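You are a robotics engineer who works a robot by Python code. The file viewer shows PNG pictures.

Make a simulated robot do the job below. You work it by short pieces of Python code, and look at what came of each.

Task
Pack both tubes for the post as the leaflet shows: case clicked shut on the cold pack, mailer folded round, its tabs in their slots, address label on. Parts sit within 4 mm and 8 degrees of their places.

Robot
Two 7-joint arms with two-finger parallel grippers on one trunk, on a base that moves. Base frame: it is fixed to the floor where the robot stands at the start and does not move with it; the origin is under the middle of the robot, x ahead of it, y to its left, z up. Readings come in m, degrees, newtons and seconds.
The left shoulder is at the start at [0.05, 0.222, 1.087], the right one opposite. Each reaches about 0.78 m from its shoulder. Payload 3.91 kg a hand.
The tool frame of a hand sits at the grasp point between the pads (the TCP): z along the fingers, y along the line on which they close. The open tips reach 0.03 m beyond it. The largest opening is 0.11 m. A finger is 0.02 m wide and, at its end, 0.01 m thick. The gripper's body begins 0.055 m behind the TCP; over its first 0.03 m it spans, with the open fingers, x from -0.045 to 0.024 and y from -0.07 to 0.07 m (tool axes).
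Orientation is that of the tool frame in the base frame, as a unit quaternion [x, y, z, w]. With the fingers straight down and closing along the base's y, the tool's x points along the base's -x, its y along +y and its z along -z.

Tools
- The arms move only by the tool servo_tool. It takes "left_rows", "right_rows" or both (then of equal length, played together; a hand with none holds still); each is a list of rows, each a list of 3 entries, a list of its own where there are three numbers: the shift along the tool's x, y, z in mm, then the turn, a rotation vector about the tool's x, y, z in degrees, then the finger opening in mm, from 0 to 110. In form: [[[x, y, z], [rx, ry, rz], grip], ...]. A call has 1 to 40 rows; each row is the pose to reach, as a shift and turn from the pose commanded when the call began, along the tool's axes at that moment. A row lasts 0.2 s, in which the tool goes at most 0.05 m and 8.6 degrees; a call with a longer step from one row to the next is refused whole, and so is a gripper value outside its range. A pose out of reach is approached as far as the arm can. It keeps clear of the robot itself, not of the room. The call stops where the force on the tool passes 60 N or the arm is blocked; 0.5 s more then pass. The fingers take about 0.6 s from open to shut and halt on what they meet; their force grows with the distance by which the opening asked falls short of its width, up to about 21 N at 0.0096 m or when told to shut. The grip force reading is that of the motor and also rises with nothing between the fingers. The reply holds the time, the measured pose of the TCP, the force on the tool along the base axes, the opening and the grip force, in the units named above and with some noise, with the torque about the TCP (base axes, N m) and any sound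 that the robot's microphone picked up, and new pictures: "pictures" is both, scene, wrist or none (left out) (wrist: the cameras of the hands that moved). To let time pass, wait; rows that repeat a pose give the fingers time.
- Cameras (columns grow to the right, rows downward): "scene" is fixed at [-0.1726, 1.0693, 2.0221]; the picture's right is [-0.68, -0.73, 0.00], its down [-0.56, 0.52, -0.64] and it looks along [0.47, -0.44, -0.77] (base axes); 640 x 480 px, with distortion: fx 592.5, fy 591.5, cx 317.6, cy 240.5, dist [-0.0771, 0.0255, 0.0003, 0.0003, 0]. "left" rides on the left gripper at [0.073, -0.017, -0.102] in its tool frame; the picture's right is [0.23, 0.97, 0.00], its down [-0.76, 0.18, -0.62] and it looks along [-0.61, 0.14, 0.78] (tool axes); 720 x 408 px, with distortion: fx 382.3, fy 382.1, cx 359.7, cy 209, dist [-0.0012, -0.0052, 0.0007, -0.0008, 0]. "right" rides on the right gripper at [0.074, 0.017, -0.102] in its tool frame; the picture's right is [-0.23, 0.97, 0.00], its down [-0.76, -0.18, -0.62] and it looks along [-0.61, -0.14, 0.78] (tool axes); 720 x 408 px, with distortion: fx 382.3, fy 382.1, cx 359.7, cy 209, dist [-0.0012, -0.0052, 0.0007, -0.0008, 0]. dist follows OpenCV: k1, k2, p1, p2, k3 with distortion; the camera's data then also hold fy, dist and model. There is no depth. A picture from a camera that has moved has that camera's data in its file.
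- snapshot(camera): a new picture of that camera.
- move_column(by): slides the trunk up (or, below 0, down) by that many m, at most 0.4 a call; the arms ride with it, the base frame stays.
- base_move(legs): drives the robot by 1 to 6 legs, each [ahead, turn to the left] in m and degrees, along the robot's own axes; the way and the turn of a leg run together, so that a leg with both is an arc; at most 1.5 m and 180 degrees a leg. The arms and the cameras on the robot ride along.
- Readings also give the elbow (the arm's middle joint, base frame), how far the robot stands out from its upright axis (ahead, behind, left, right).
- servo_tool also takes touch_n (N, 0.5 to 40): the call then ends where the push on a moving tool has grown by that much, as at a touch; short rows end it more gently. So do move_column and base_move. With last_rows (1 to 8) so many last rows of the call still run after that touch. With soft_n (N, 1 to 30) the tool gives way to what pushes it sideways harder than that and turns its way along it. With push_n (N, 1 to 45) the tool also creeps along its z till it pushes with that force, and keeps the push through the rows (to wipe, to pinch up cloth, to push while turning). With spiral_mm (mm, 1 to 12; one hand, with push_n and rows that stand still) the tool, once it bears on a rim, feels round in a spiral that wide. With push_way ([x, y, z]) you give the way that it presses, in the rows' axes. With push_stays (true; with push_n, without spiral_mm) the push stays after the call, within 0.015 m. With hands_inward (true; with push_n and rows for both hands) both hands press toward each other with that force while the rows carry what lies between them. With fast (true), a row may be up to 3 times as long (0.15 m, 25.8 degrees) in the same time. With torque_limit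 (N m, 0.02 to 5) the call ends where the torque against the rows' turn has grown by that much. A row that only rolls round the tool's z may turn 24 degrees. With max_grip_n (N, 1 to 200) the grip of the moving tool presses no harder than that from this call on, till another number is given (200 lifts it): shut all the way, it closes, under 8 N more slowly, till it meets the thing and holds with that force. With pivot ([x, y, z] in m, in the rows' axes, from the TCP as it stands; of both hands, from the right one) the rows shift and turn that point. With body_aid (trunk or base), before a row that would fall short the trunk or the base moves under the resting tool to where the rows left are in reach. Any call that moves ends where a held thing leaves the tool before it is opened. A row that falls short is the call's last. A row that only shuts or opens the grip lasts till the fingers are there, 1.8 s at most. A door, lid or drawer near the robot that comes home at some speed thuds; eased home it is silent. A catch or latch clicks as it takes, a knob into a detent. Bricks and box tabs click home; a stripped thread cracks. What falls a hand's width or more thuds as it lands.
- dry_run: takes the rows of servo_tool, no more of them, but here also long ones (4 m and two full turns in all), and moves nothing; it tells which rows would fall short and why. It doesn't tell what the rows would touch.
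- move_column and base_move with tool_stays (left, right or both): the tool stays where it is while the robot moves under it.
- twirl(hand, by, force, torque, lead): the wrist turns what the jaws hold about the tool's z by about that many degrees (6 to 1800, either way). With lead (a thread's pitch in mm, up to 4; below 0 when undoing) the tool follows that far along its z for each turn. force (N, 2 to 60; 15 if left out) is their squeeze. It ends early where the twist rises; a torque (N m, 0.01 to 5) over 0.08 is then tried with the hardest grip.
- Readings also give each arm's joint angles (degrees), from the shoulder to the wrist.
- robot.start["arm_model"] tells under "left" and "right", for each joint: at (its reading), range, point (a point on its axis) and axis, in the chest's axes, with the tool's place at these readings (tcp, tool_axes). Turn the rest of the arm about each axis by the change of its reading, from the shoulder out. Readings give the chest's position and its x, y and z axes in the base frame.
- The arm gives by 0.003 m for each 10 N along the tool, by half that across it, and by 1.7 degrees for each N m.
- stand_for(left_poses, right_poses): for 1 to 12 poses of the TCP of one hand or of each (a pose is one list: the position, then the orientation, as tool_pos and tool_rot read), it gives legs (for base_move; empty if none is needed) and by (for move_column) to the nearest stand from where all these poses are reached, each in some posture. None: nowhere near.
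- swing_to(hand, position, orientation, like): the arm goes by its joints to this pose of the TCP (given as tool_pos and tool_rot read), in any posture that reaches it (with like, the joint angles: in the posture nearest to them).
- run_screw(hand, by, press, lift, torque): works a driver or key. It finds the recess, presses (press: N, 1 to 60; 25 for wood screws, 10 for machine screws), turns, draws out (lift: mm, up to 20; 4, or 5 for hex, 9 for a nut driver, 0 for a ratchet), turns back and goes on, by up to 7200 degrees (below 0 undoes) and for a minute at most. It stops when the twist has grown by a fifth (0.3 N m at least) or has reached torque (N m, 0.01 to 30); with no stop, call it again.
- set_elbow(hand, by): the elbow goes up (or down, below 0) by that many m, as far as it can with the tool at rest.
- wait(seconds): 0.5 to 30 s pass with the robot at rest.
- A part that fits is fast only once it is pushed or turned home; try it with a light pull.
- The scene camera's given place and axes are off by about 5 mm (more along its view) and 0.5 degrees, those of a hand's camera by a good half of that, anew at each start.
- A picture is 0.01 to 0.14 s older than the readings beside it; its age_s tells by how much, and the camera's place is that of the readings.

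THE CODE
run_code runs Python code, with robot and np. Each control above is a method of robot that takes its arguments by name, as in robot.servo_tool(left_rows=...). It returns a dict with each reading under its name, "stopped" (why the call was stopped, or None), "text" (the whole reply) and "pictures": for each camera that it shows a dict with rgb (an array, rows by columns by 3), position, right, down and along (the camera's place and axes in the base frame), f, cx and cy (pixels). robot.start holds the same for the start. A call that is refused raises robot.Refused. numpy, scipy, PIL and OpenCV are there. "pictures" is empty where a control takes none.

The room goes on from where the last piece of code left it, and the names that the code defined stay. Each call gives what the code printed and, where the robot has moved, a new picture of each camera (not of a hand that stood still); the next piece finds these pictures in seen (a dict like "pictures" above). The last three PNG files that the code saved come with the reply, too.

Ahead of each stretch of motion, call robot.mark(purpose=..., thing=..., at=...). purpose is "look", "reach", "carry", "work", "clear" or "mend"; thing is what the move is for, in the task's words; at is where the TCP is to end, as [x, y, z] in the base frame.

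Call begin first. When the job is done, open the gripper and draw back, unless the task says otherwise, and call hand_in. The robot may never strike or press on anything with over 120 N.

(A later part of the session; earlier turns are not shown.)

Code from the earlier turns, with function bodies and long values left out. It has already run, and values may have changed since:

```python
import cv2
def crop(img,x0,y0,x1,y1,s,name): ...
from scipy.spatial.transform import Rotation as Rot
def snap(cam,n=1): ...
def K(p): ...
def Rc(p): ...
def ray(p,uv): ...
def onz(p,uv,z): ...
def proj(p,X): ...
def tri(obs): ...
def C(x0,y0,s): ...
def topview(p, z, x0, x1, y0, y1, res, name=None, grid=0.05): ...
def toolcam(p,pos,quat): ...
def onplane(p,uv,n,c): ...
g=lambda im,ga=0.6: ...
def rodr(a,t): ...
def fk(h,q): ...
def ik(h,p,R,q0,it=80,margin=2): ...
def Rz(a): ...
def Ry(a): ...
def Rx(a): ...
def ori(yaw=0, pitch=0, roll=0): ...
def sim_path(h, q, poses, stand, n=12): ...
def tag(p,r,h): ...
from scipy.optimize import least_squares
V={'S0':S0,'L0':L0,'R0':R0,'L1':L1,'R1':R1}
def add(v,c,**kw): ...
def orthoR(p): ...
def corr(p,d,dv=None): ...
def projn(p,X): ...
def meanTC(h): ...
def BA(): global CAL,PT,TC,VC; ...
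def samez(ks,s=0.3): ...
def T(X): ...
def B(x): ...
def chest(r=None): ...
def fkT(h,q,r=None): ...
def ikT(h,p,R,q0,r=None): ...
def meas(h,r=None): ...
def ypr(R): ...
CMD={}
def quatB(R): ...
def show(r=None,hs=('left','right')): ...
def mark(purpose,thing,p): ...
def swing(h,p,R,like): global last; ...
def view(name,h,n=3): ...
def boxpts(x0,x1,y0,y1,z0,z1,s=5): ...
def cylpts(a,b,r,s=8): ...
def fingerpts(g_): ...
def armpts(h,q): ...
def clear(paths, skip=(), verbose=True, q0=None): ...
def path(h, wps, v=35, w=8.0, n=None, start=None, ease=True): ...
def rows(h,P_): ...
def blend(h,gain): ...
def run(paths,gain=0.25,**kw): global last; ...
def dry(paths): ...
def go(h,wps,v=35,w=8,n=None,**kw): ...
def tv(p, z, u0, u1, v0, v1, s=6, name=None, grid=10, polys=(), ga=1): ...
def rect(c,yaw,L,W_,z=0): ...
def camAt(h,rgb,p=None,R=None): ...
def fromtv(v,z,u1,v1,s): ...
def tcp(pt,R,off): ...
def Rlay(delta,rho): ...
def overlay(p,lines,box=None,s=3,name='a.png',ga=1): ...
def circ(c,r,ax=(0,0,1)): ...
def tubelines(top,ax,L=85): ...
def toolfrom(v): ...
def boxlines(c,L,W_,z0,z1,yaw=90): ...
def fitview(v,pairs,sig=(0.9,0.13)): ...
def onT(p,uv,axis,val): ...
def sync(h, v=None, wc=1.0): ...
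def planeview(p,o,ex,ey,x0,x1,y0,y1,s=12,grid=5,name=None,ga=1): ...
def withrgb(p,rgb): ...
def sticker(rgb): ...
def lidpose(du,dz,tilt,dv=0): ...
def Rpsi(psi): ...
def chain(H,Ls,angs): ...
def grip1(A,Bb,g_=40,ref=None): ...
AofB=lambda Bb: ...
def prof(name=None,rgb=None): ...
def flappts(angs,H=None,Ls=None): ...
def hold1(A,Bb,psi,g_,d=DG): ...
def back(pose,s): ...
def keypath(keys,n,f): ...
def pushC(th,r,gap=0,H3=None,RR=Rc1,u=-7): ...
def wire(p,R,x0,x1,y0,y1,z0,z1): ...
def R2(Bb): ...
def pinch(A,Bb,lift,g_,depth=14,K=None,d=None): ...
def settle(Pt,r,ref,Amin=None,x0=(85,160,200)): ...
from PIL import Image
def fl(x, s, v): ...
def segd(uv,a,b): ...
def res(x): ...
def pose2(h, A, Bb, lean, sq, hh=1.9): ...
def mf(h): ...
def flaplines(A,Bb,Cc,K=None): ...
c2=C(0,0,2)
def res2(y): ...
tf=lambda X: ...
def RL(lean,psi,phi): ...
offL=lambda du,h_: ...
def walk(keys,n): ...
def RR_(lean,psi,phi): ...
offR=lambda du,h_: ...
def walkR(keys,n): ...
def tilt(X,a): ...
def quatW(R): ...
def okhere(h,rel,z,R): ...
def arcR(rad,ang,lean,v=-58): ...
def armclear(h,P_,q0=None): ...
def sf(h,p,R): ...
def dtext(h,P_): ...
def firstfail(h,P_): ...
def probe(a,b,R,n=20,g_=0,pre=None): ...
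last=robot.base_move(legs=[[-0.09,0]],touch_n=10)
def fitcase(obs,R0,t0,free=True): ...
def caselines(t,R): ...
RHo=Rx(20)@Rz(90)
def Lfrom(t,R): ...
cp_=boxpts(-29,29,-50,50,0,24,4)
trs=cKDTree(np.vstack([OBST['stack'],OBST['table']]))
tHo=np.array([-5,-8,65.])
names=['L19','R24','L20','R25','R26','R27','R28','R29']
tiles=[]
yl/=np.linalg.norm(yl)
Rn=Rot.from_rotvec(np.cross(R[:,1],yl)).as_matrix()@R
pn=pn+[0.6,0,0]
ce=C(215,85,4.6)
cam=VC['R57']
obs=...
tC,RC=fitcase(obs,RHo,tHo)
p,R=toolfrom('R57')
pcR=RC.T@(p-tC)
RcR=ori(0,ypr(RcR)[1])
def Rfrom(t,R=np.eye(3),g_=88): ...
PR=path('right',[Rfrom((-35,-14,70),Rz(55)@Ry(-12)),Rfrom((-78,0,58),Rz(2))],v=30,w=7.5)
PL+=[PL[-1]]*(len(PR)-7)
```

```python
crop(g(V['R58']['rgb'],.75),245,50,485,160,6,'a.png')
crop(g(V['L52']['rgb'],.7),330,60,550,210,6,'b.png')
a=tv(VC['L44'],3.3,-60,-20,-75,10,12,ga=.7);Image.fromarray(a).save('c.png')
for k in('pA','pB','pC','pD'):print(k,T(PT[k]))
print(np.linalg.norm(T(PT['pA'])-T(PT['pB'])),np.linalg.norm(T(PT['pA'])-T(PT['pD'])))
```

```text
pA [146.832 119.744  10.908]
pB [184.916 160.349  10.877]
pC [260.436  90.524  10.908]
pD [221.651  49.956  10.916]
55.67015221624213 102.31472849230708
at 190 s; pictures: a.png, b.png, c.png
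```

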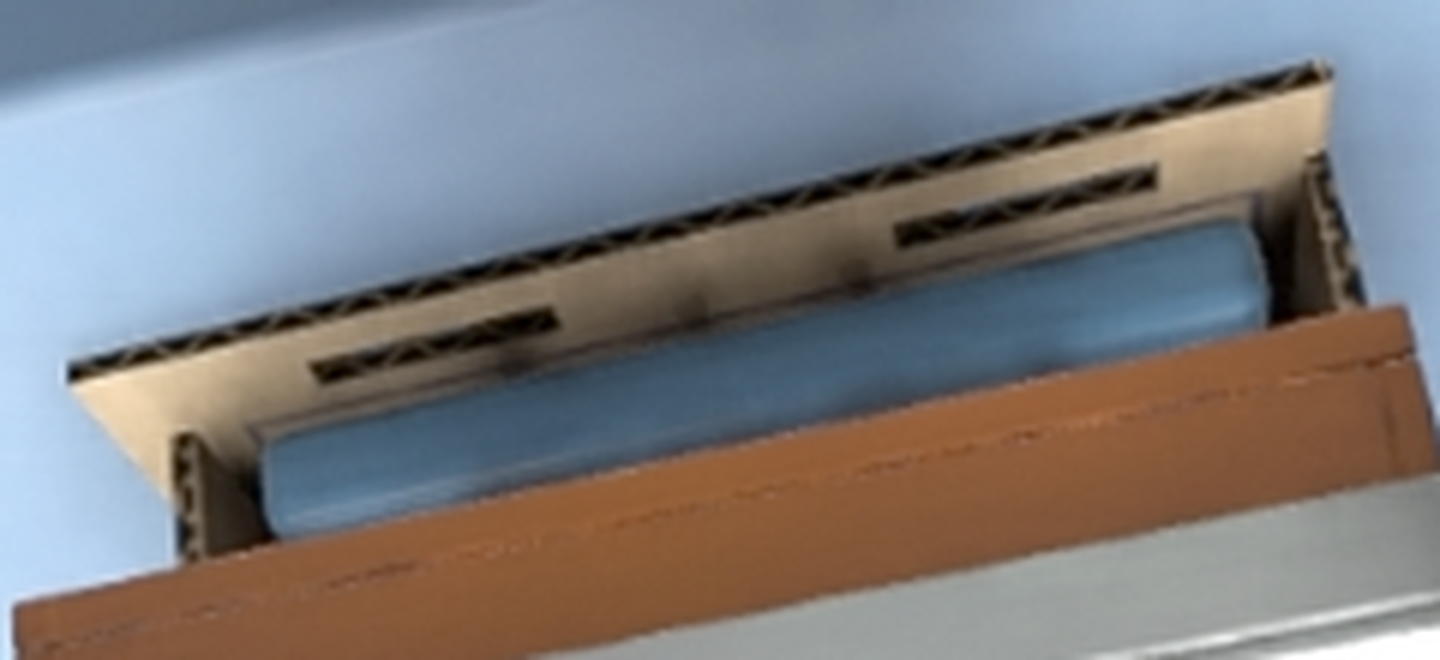

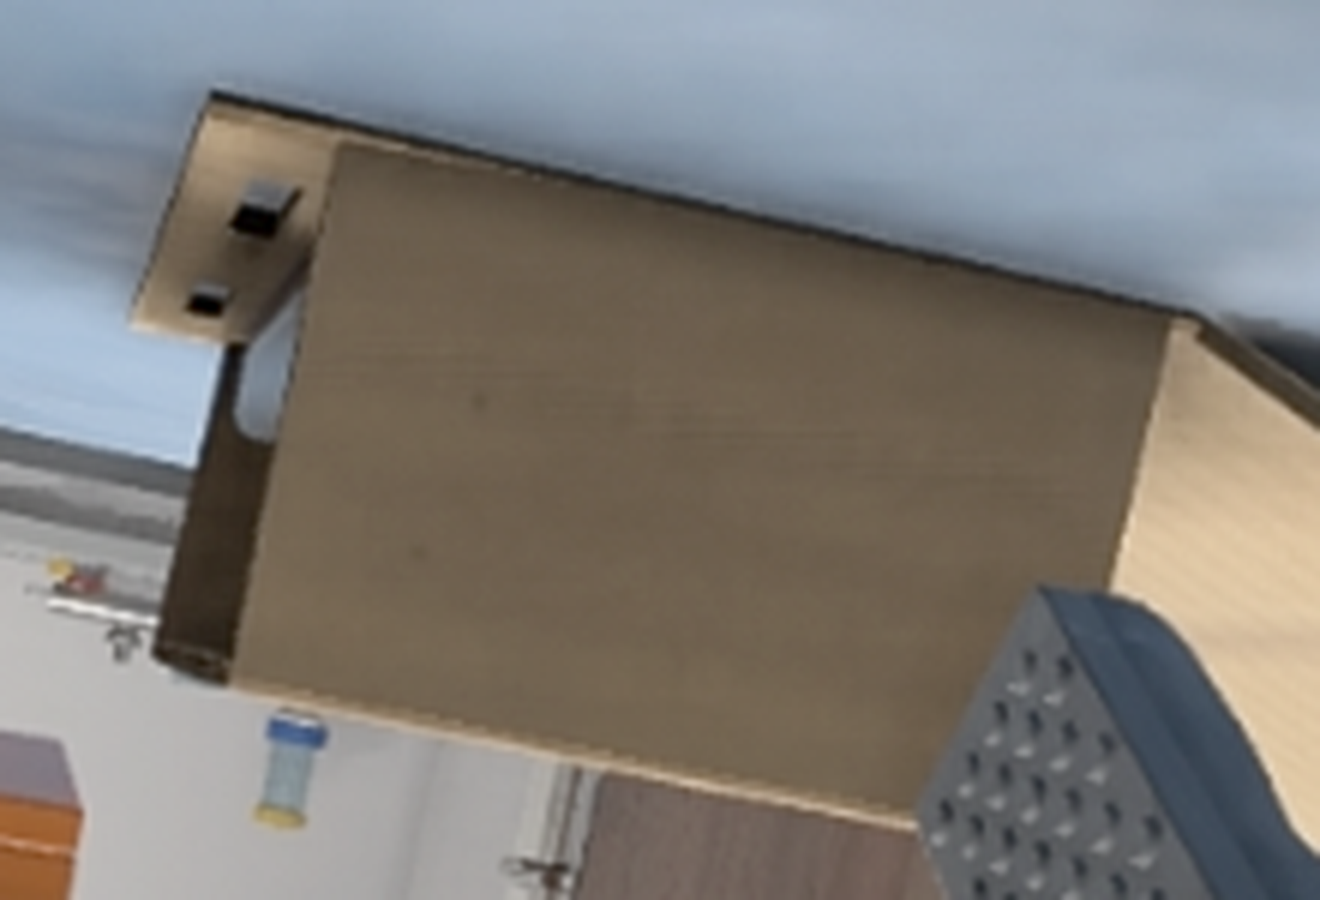

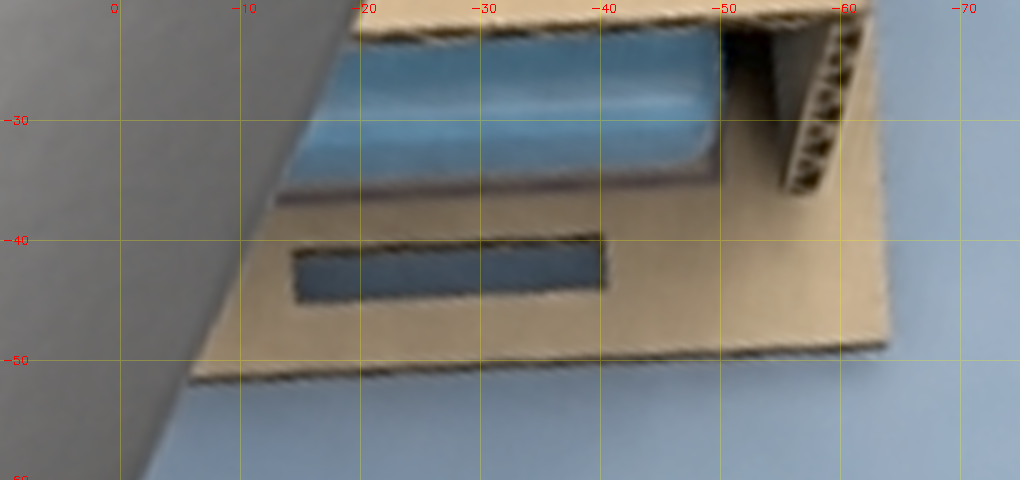

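```python
cr=C(245,50,6);cl=C(330,60,6);inv=lambda X,Y:c2(1440-X,816-Y)
ML={'NR':(-43.8,-66.2,3.3),'NL':(-43.8,58.6,3.3),'s1o':(-38.45,-43,3.3),'s1i':(-38.45,-17,3.3),'s2i':(-38.45,17,3.3),'s2o':(-38.45,43,3.3),'rNR':(-29.85,-52.6,3.3),'rNL':(-29.85,52.6,3.3),
    'S1o':(-33.95,-43,3.3),'S2i':(-33.95,17,3.3),'S1i':(-33.95,-17,3.3),'S2o':(-33.95,43,3.3),'NL0':(-43.8,58.6,.3)}
oR=[('NR',cr(68,384)),('NL',cr(1333,76)),('s1o',cr(307,363)),('s1i',cr(551,305)),('s2i',cr(892,225)),('s2o',cr(1156,161)),('S1o',cr(321,385)),('S1i',cr(562,328)),('S2i',cr(897,250)),('S2o',cr(1159,187)),('rNR',cr(241,425)),('rNL',cr(1257,189))]
oL=[('NR',cl(131,326)),('NL0',cl(211,90)),('s2i',cl(228,229)),('S2i',cl(277,240)),('s1o',cl(185,310)),('S1o',cl(221,318))]
oLc=[((27,48,0),inv(752,425)),((29,50,13.3),inv(751,371)),((29,50,23.6),inv(757,330)),((27,-48,0),inv(759,449)),((-27,-48,0),inv(916,475))]
def fitM(y,ret=False):
    pR=corr(V['R58'],CAL['right'],y[3:9]);pL=corr(V['L52'],CAL['left'],y[9:15]);m=lambda k:Rz(y[2])@ML[k]+[y[0],y[1],0]
    VC['R58']=pR;VC['L52']=pL;p,R=toolfrom('R58');Rc_=R@RcR.T@Ry(y[15]);tc=p-R@RcR.T@pcR+[y[16],0,y[17]]
    if ret:return tc,Rc_
    o=np.r_[(projn(pR,B([m(k) for k,_ in oR]))-[u for _,u in oR]).ravel(),(projn(pL,B([m(k) for k,_ in oL]))-[u for _,u in oL]).ravel(),(projn(pL,B([Rc_@X+tc for X,_ in oLc]))-[u for _,u in oLc]).ravel()]
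    return np.r_[o/.45,y[3:6]/.9,y[6:9]/.15,y[9:12]/.9,y[12:15]/.15,y[15]/.8,y[16:18]/.5]
sol=least_squares(fitM,np.r_[-7,2,2.5,np.zeros(15)]);y=sol.x;print(y.round(2));print(fitM(y).round(1))
tc,Rc_=fitM(y,True);print('case',tc,Rot.from_matrix(Rc_).as_euler('ZYX',degrees=True))
MP=y[:3].copy()
def Mx(X):return np.array(X,float)@Rz(MP[2]).T+[MP[0],MP[1],0]
def Mi(X):return (np.array(X,float)-[MP[0],MP[1],0])@Rz(MP[2])
for k,uv,v in (('box top near L',cl(228,687),61),('box top near R',cl(150,657),-59),('wall bottom near',cl(338,141),61),('wall bottom far',cl(1172,318),62),('pack top R',cl(265,442),-49),('pack near R',cl(236,400),-49)):print(k,Mi(onT(VC['L52'],uv,1,v)).round(1))
pk=[Mx(l) for l in boxlines((0,0),102,56,3.3,14.3)]
overlay(VC['R58'],pk,(245,50,485,160),6,'a.png',.75);overlay(VC['L52'],pk,(330,60,550,210),6,'b.png',.7)
```

```text
[-9.51  5.03  2.97  0.33  1.44 -0.18 -0.03 -0.12 -0.06 -0.33 -1.44 -1.11 -0.24  0.03  0.12  1.76 -1.61 -0.62]
[-0.1  0.9 -2.3  2.5 -0.6 -0.3  0.6 -0.7 -1.  -0.8  0.7 -0.8  0.1  0.1  0.8 -0.1 -0.7 -0.2 -0.1  0.   2.9  0.4  0.1 -0.  -0.4  0.4  0.9 -2.7 -0.4  0.3 -1.1
  0.  -0.8  1.  -0.4  1.   1.  -0.7 -0.4  0.8 -1.2  0.5 -4.  -1.1  6.5  1.3  0.4  1.6 -0.2 -0.2 -0.8 -0.4 -0.4 -1.6 -1.2 -1.6  0.2  0.8  2.2 -3.2 -1.2]
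case [-79.494   2.065  57.228] [1.901 1.859 0.19 ]
box top near L [-33.7  57.8  44.2]
box top near R [-33.2 -62.4  44.2]
wall bottom near [-33.7  57.8   2.3]
wall bottom far [34.4 55.3  1. ]
pack top R [-24.9 -52.8  15.3]
pack near R [-29.5 -52.6  11. ]
at 190 s; pictures: a.png, b.png
```

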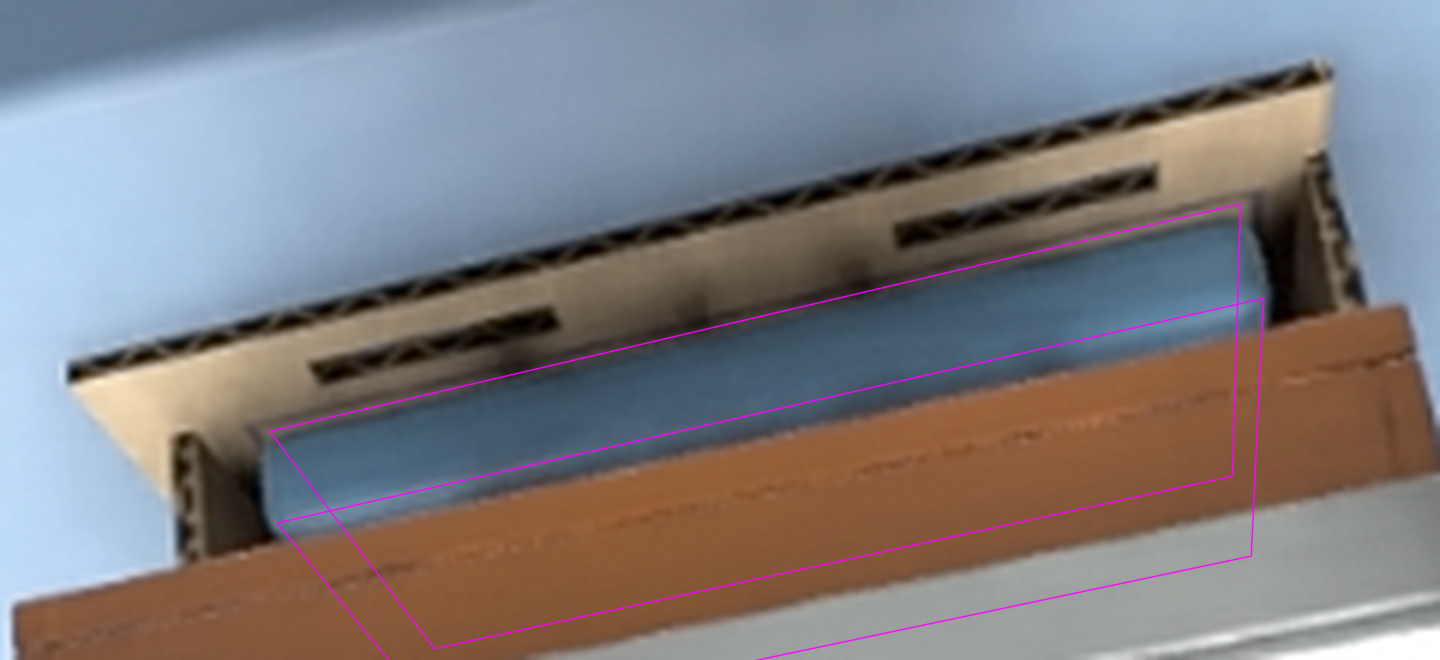

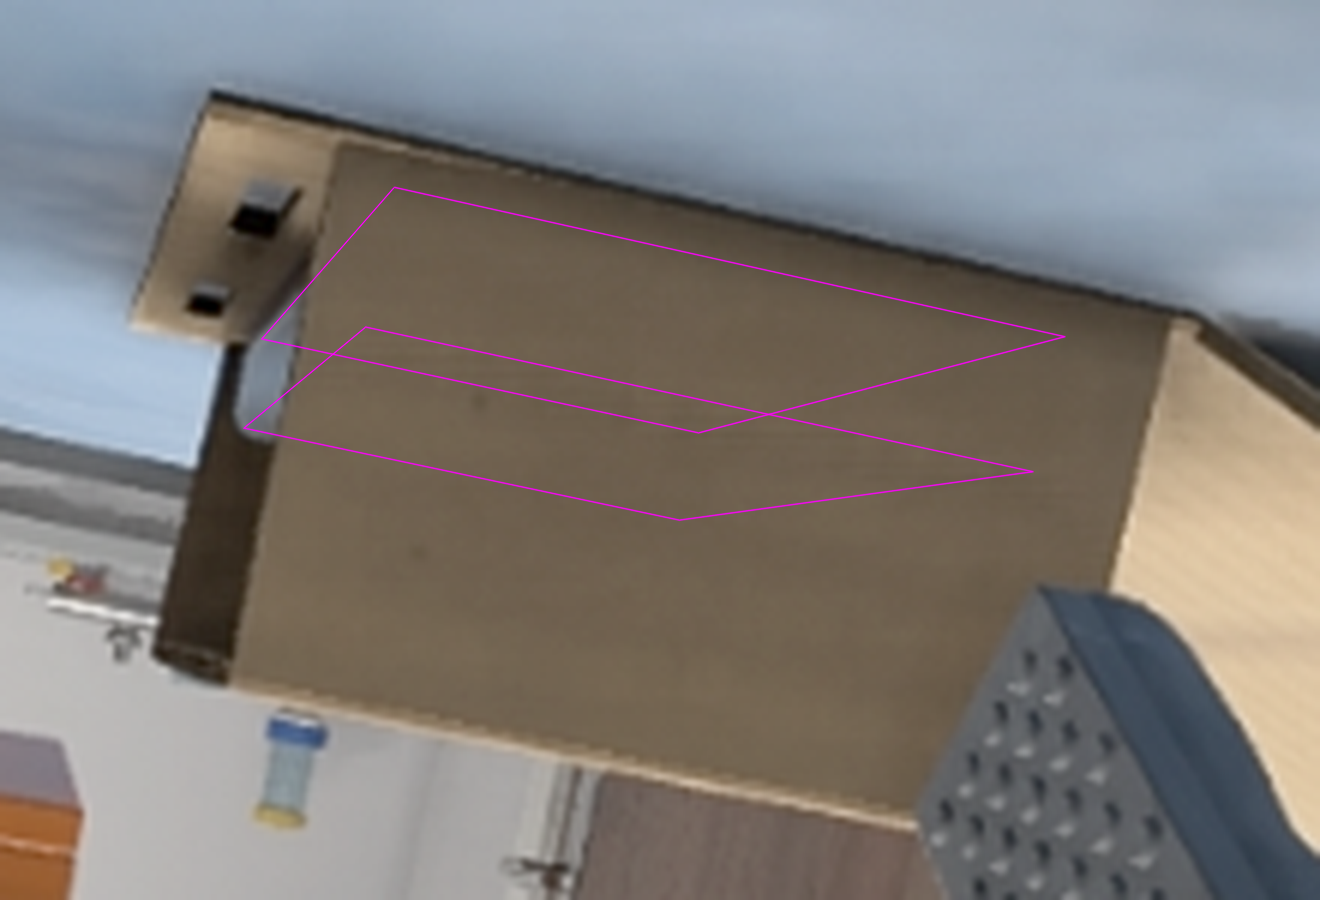

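```python
oLc=oLc[:4];oR=[o for o in oR if o[0] not in('NL','rNR')]
sol=least_squares(fitM,np.r_[-7,2,2.5,np.zeros(15)]);y=sol.x;print(y.round(2));print(fitM(y).round(1))
tc,Rc_=fitM(y,True);print('case',tc,Rot.from_matrix(Rc_).as_euler('ZYX',degrees=True))
MP=y[:3].copy();p,R=toolfrom('R58');CMD['right']=[p,R,88];print(p,ypr(R))
RMz=Rz(MP[2])
PR=path('right',[Rfrom(Mx((-71,0,35)),RMz),Rfrom(Mx((-67.5,0,16.8)),RMz)],n=5)
dry({'right':PR+[Rfrom(Mx((-20,0,16)),RMz)]})
run({'right':PR},gain=0)
view('R59','right');V['L53']=dict(V['L52']);V['L53']['rgb']=snap('left',5)['rgb'];VC['L53']=withrgb(VC['L52'],V['L53']['rgb'])
planeview(VC['L53'],Mx((0,50,0)),RMz@[-1,0,0],[0,0,1],15,115,0,55,14,5,'a.png',.7)
crop(g(V['L53']['rgb'],.7),220,50,420,200,7,'b.png')
Image.fromarray(np.ascontiguousarray(V['R59']['rgb'][::-1,::-1])).resize((1440,816),Image.LANCZOS).save('c.png')
```

```text
[-9.59  3.55  2.82  0.1  -0.65  0.29  0.03 -0.06  0.08 -0.1   0.65 -0.5  -0.22 -0.04 -0.14  1.21 -0.68 -0.21]
[ 0.3  0.5 -0.3 -0.4  0.9 -0.6 -0.9 -0.4  0.5 -0.1  0.3 -0.   1.  -0.  -0.7  0.2 -0.5  0.7 -0.4  0.8  0.4  0.2  0.7 -1.7 -0.3  0.3 -1.3  0.  -0.2  0.8 -0.
  0.7  2.1  0.2  0.1  0.6 -0.8 -0.6 -1.2  0.   0.1 -0.7  0.3  0.2 -0.4  0.6 -0.1  0.7 -0.6 -1.4 -0.3 -0.9  1.5 -1.4 -0.4]
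case [-79.131   0.529  57.956] [2.046 1.353 0.253]
[-118.741   -1.052   90.965] [ 1.872 33.543  0.304]
every row is in reach
right meas-cmd [-0.8 -1.7 -0.7] [ 0.02  0.06 -0.03]
t 191.2 stopped None chest [-434.  -26.  229.]
right [-118.1   -3.5   48.8] [ 2.8 33.6  0. ] fk [-117.4   -3.3   49.3] F [ 0.6 -0.1  0.1] M [ 0.02  0.02 -0.01] open 0.1002 20.9 q [ 97.   8. -99. 130.  61. -97. 123.]
right joints allow a turn about the tool's z of : [60.0, -310.0]
at 191 s; pictures: scene, right, a.png, b.png, c.png
```

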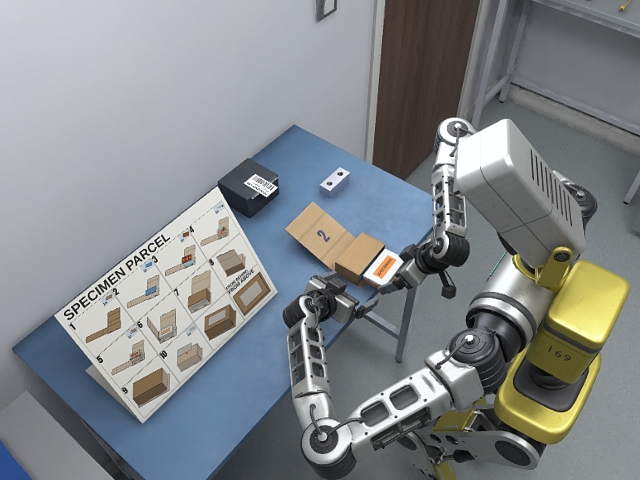

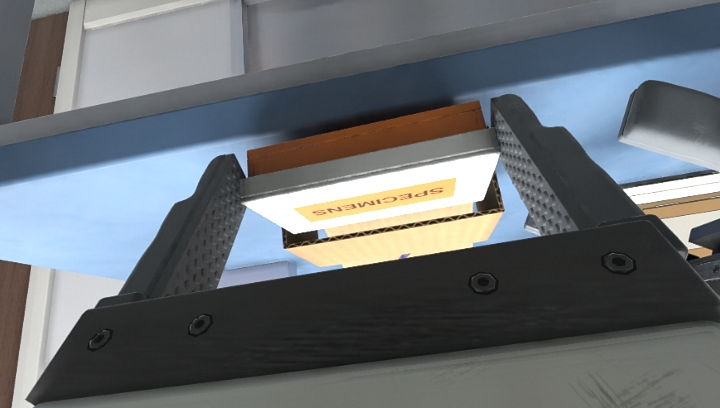

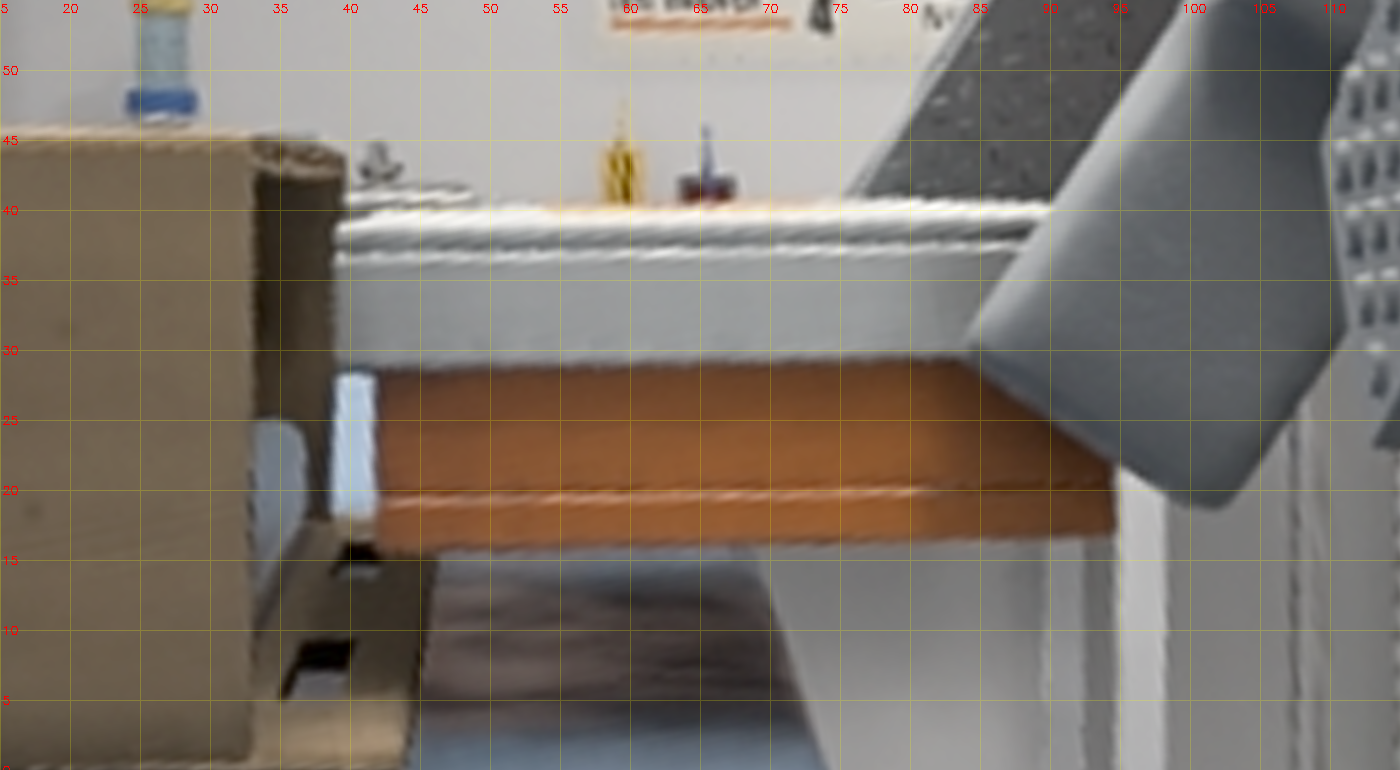

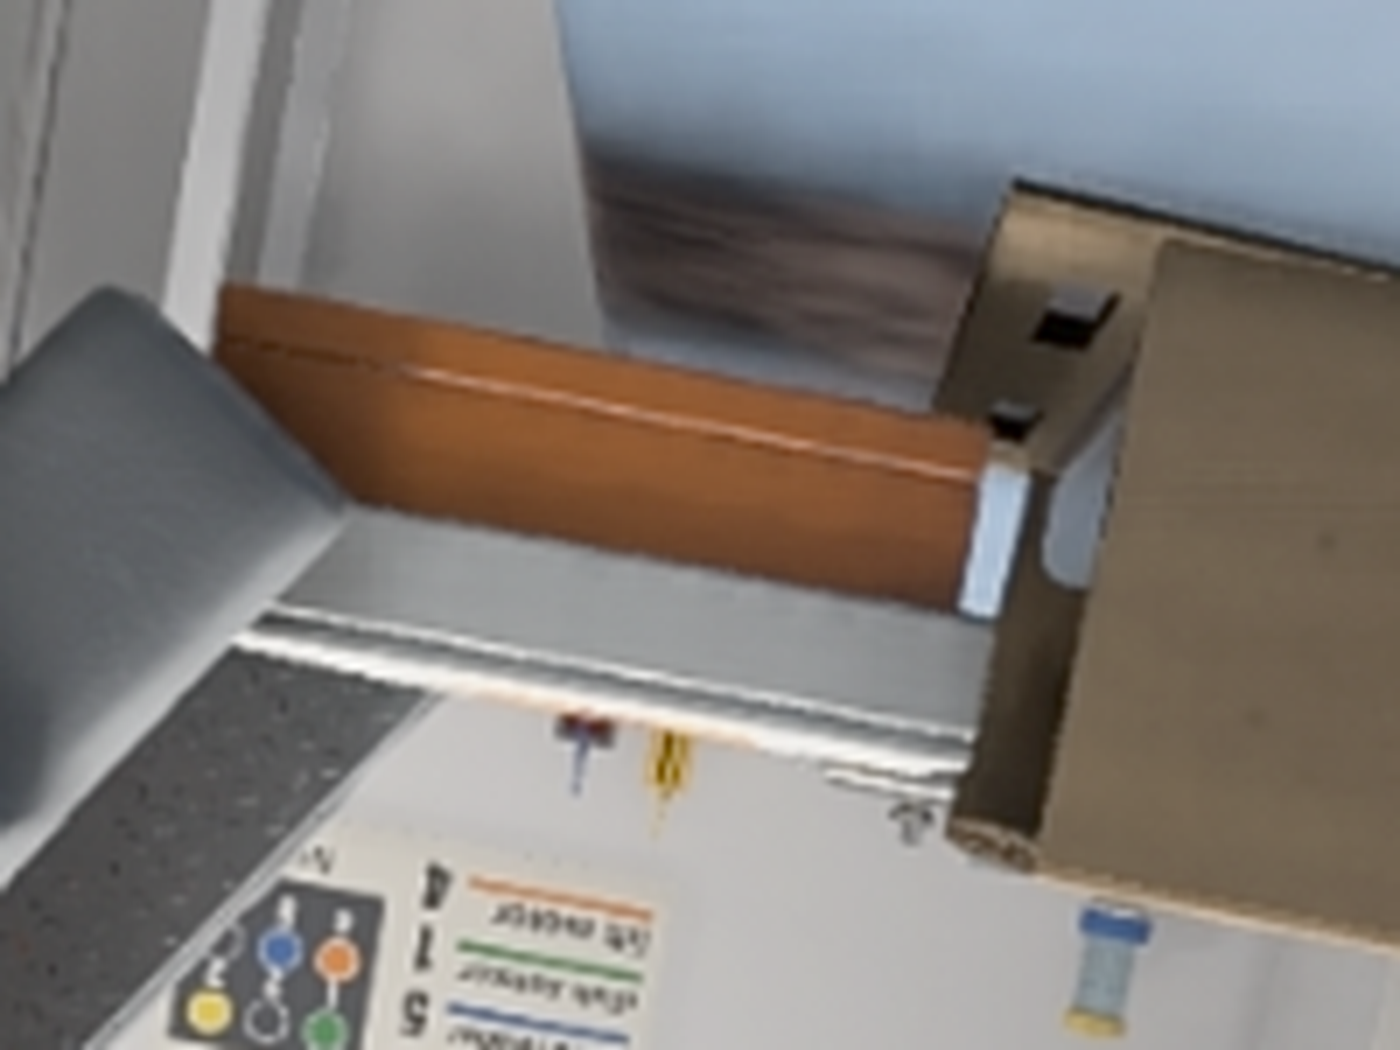

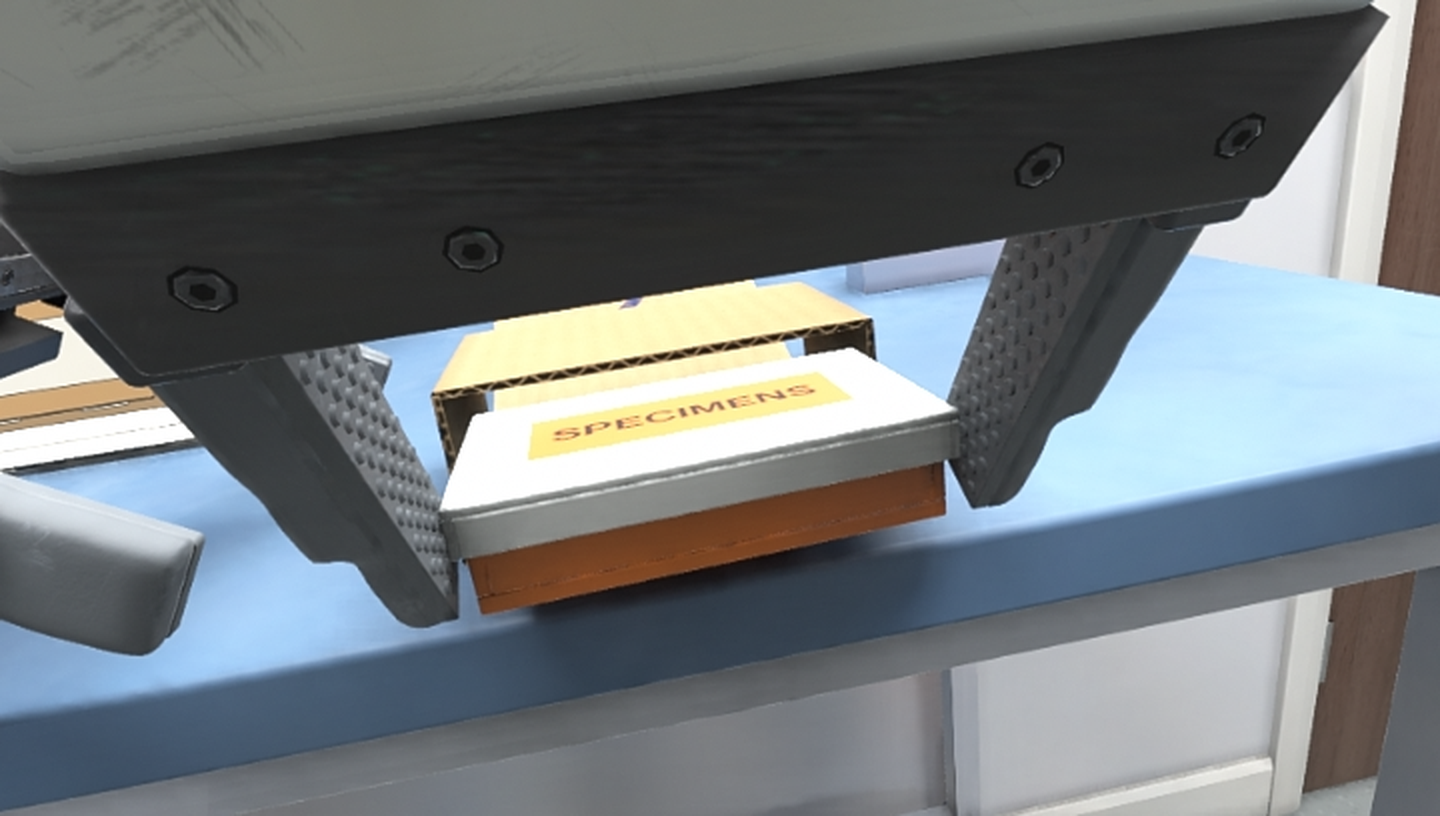

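```python
cam=camAt('right',V['R59']['rgb'])
a=Mi(onT(cam,inv(431,393),0,Mx((-33.8,60,0))[0]));b=Mi(onT(cam,inv(873,317),0,Mx((-33.8,-60,0))[0]));print(a,b)
c_=Mi(onT(cam,inv(474,416),0,Mx((-38.5,50,0))[0]));d_=Mi(onT(cam,inv(856,347),0,Mx((-38.5,-50,0))[0]));print(c_,d_)
dv=(a[1]+b[1])/2-(c_[1]+d_[1])/2;print('shift v',dv)
dv=float(np.clip(dv,-2.5,2.5));Rin=RMz@Ry(-1.0)
PR=[Rfrom(Mx((u,dv,17.65)),Rin) for u in (-66,-62,-57.5,-53,-49,-46)]
run({'right':PR},gain=0,touch_n=2)
VC['L53']=withrgb(VC['L52'],snap('left',5)['rgb'])
planeview(VC['L53'],Mx((0,50,0)),RMz@[-1,0,0],[0,0,1],15,115,0,55,14,5,'a.png',.7)
```

```text
[-33.772  60.577  45.973] [-33.692 -57.814  46.028]
[-38.46   50.808  39.407] [-38.531 -50.627  39.839]
shift v 1.2911197224867053
right meas-cmd [-0.4 -0.9 -0.3] [ 0.06 -0.15 -0.11]
t 192.7 stopped None chest [-434.  -26.  229.]
right [-96.9  -0.3  49.3] [ 2.7 34.8  0.1] fk [-97.6  -0.2  49.1] F [ 0.8  0.2 -1.3] M [ 0.04  0.04 -0.01] open 0.1002 21.2 q [  97.    9. -100.  128.   60.  -96.  120.]
right joints allow a turn about the tool's z of : [60.0, -310.0]
at 193 s; pictures: scene, right, a.png
```

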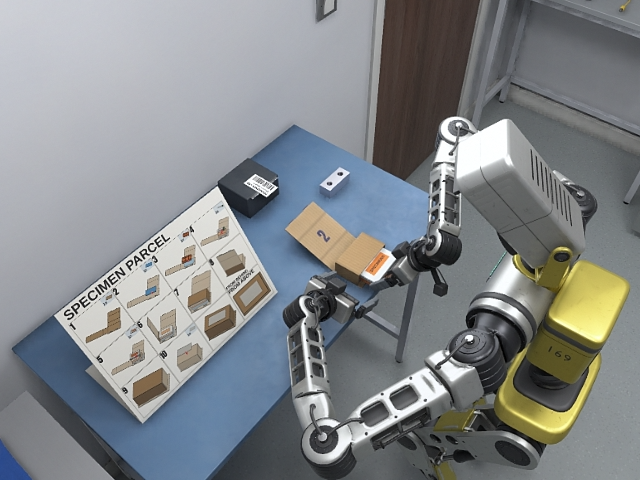

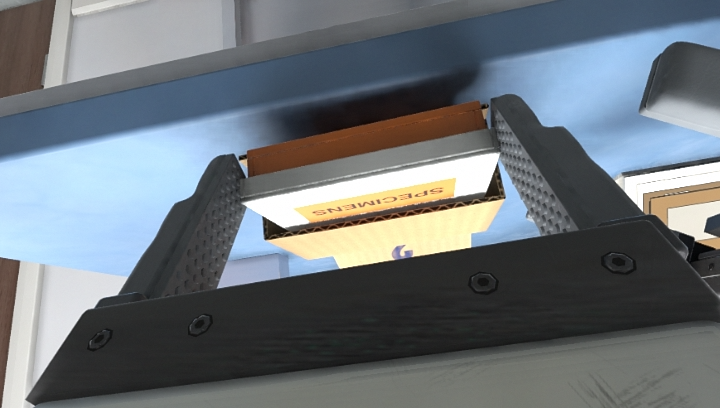

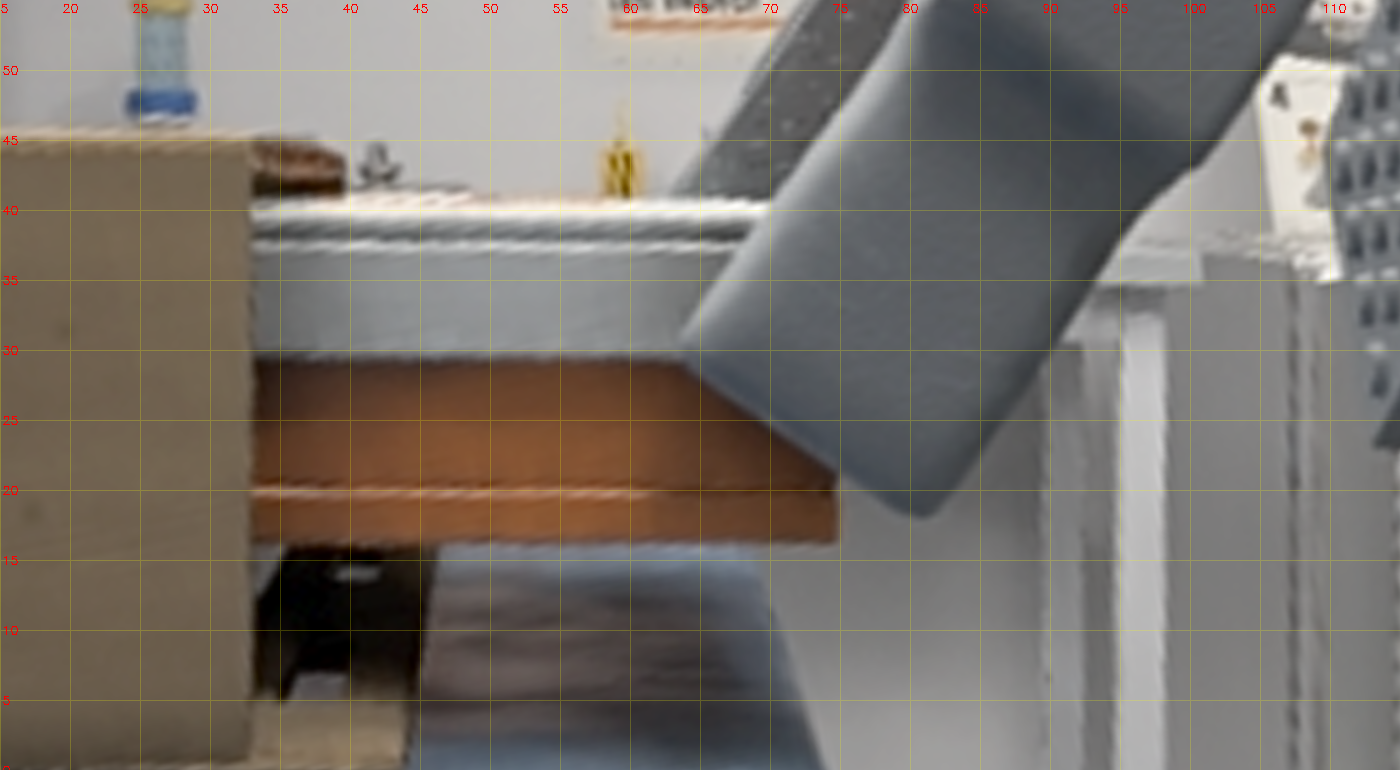

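```python
PR=[Rfrom(Mx((u,dv,z)),Rin) for u,z in ((-42.5,17.9),(-37.5,17.9),(-32.5,17.9),(-27.5,17.9),(-23,17.9),(-19.6,17.7),(-18.2,17.3))]
run({'right':PR},gain=0,touch_n=2.5)
VC['L53']=withrgb(VC['L52'],snap('left',5)['rgb'])
planeview(VC['L53'],Mx((0,50,0)),RMz@[-1,0,0],[0,0,1],15,115,0,55,14,5,'a.png',.7)
view('R60','right')
Image.fromarray(np.ascontiguousarray(V['R60']['rgb'][::-1,::-1])).resize((1440,816),Image.LANCZOS).save('c.png')
```

```text
right meas-cmd [-1.2 -1.3  0. ] [ 0.02 -0.14  0.  ]
t 194.3 stopped None chest [-434.  -26.  229.]
right [-69.9   0.6  49.3] [ 2.8 34.8  0. ] fk [-70.8   0.8  49. ] F [-0.4  0.3 -0.5] M [ 0.01  0.01 -0.01] open 0.1002 21.4 q [  97.   11. -100.  124.   59.  -93.  114.]
right joints allow a turn about the tool's z of : [70.0, -300.0]
at 194 s; pictures: scene, right, a.png, c.png
```

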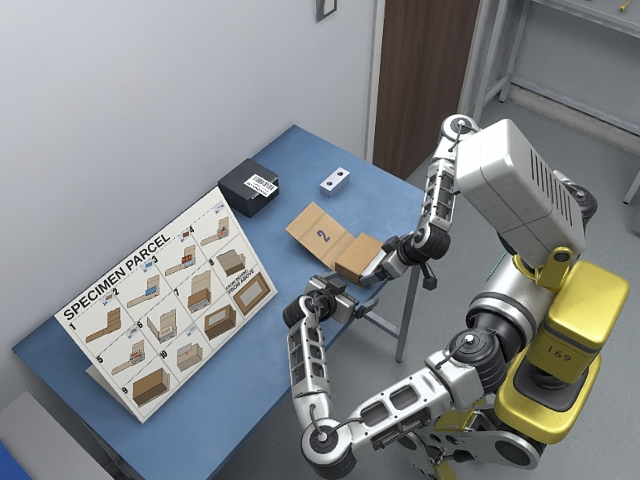

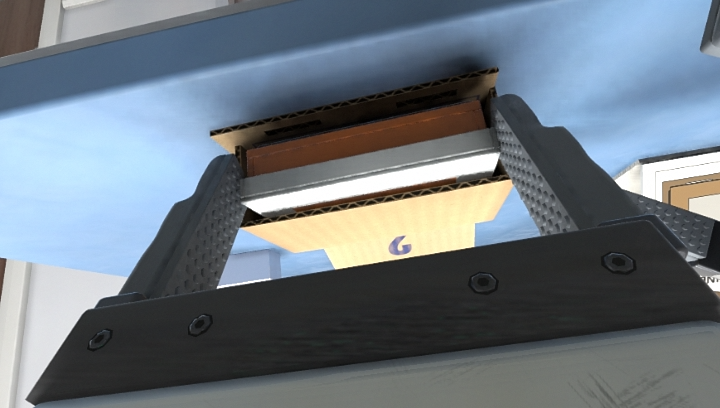

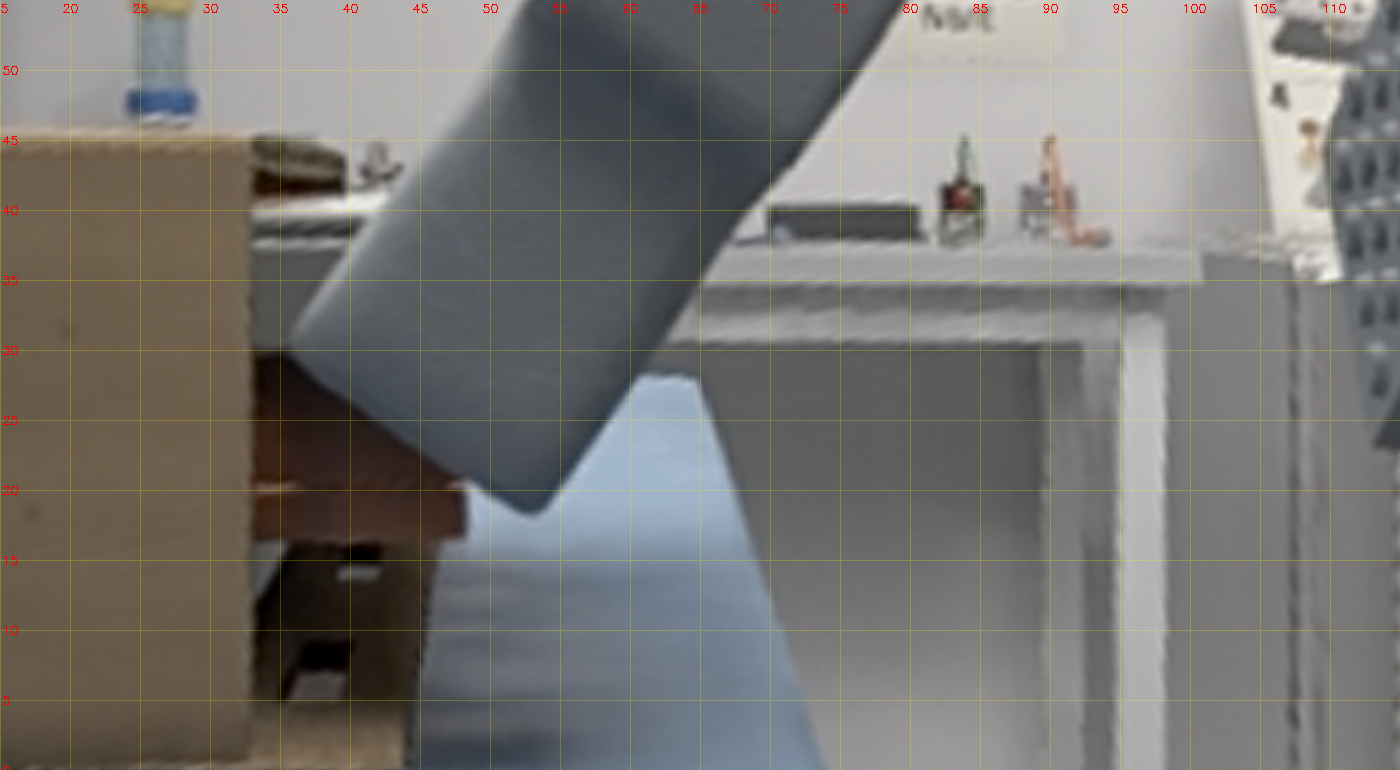

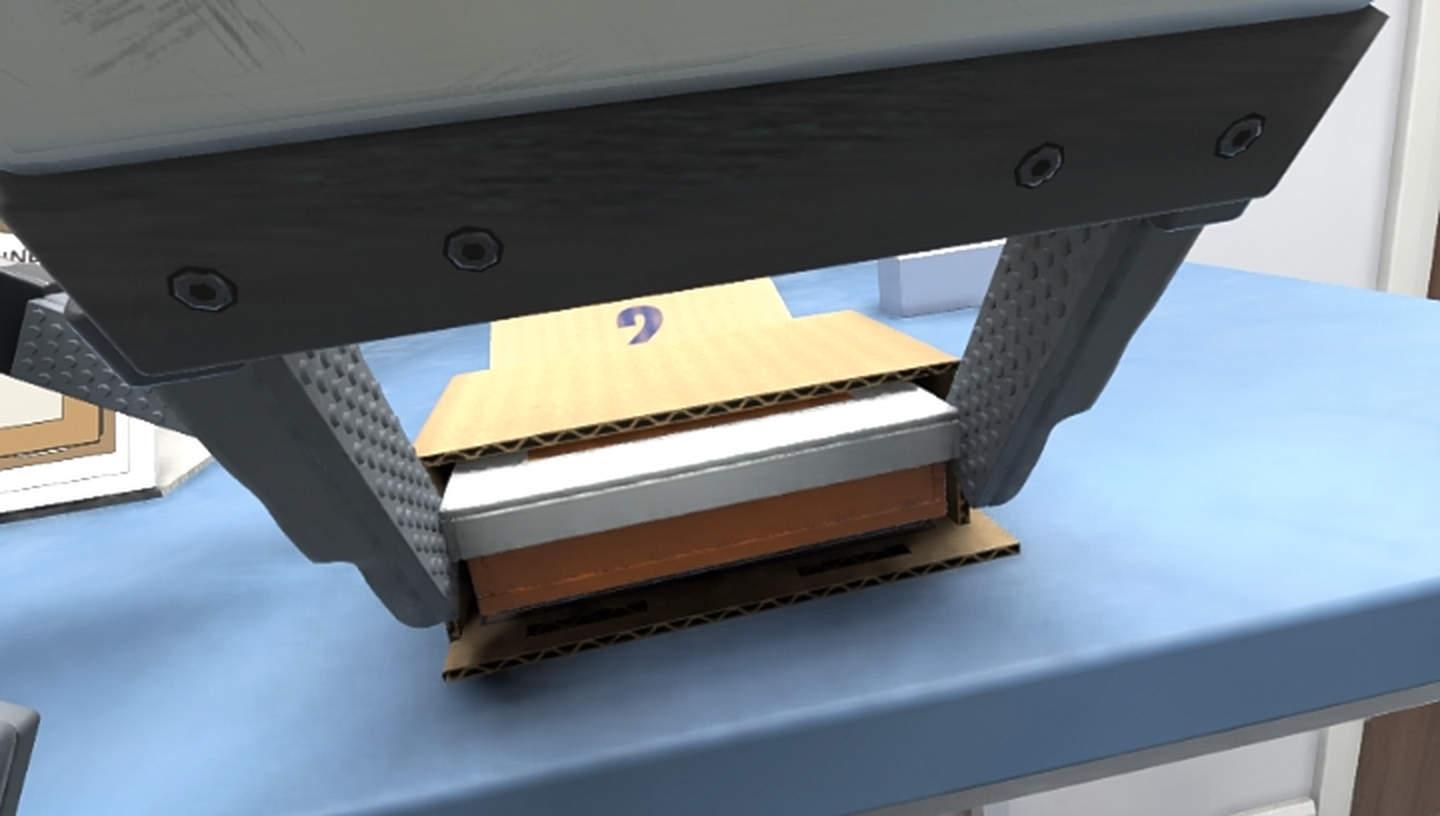

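```python
def fitcam(v,pairs,sig=(1.2,0.18)):fitview(v,[(Mx(ML[k] if isinstance(k,str) else k),uv) for k,uv in pairs],sig)
crop(g(V['R60']['rgb'],.55),200,55,520,240,4.5,'a.png')
fitcam('R60',[('NR',inv(1020,541)),((-43.8,-66.2,.3),inv(1019,553)),('NL0',inv(445,684)),('s1o',inv(913,552)),('s2o',inv(526,638)),('s2i',inv(648,609)),('s1i',inv(801,576))])
p,R=toolfrom('R60');tc=p-R@RcR.T@pcR;print('case in mailer',Mi(tc),ypr(R))
cam=VC['R60']
for k,uv,X in (('wallL',inv(452,637),(-33.8,58,3.3)),('wallR',inv(964,522),(-31,-58,3.3))):print(k,Mi(onT(cam,uv,2,3.3)).round(1))
```

```text
R60 fit [ 1.16  0.53 -0.4   0.09 -0.   -0.13] res [-0.1 -0.1 -0.7 -0.  -1.2  0.6  0.6  0.1  0.9  0.2  0.3 -0.7  0.3 -0.2]
case in mailer [-19.279   0.06   15.789] [ 2.62  34.726  0.152]
wallL [-32.1  58.6   3.3]
wallR [-30.7 -59.7   3.3]
at 194 s; pictures: a.png
```

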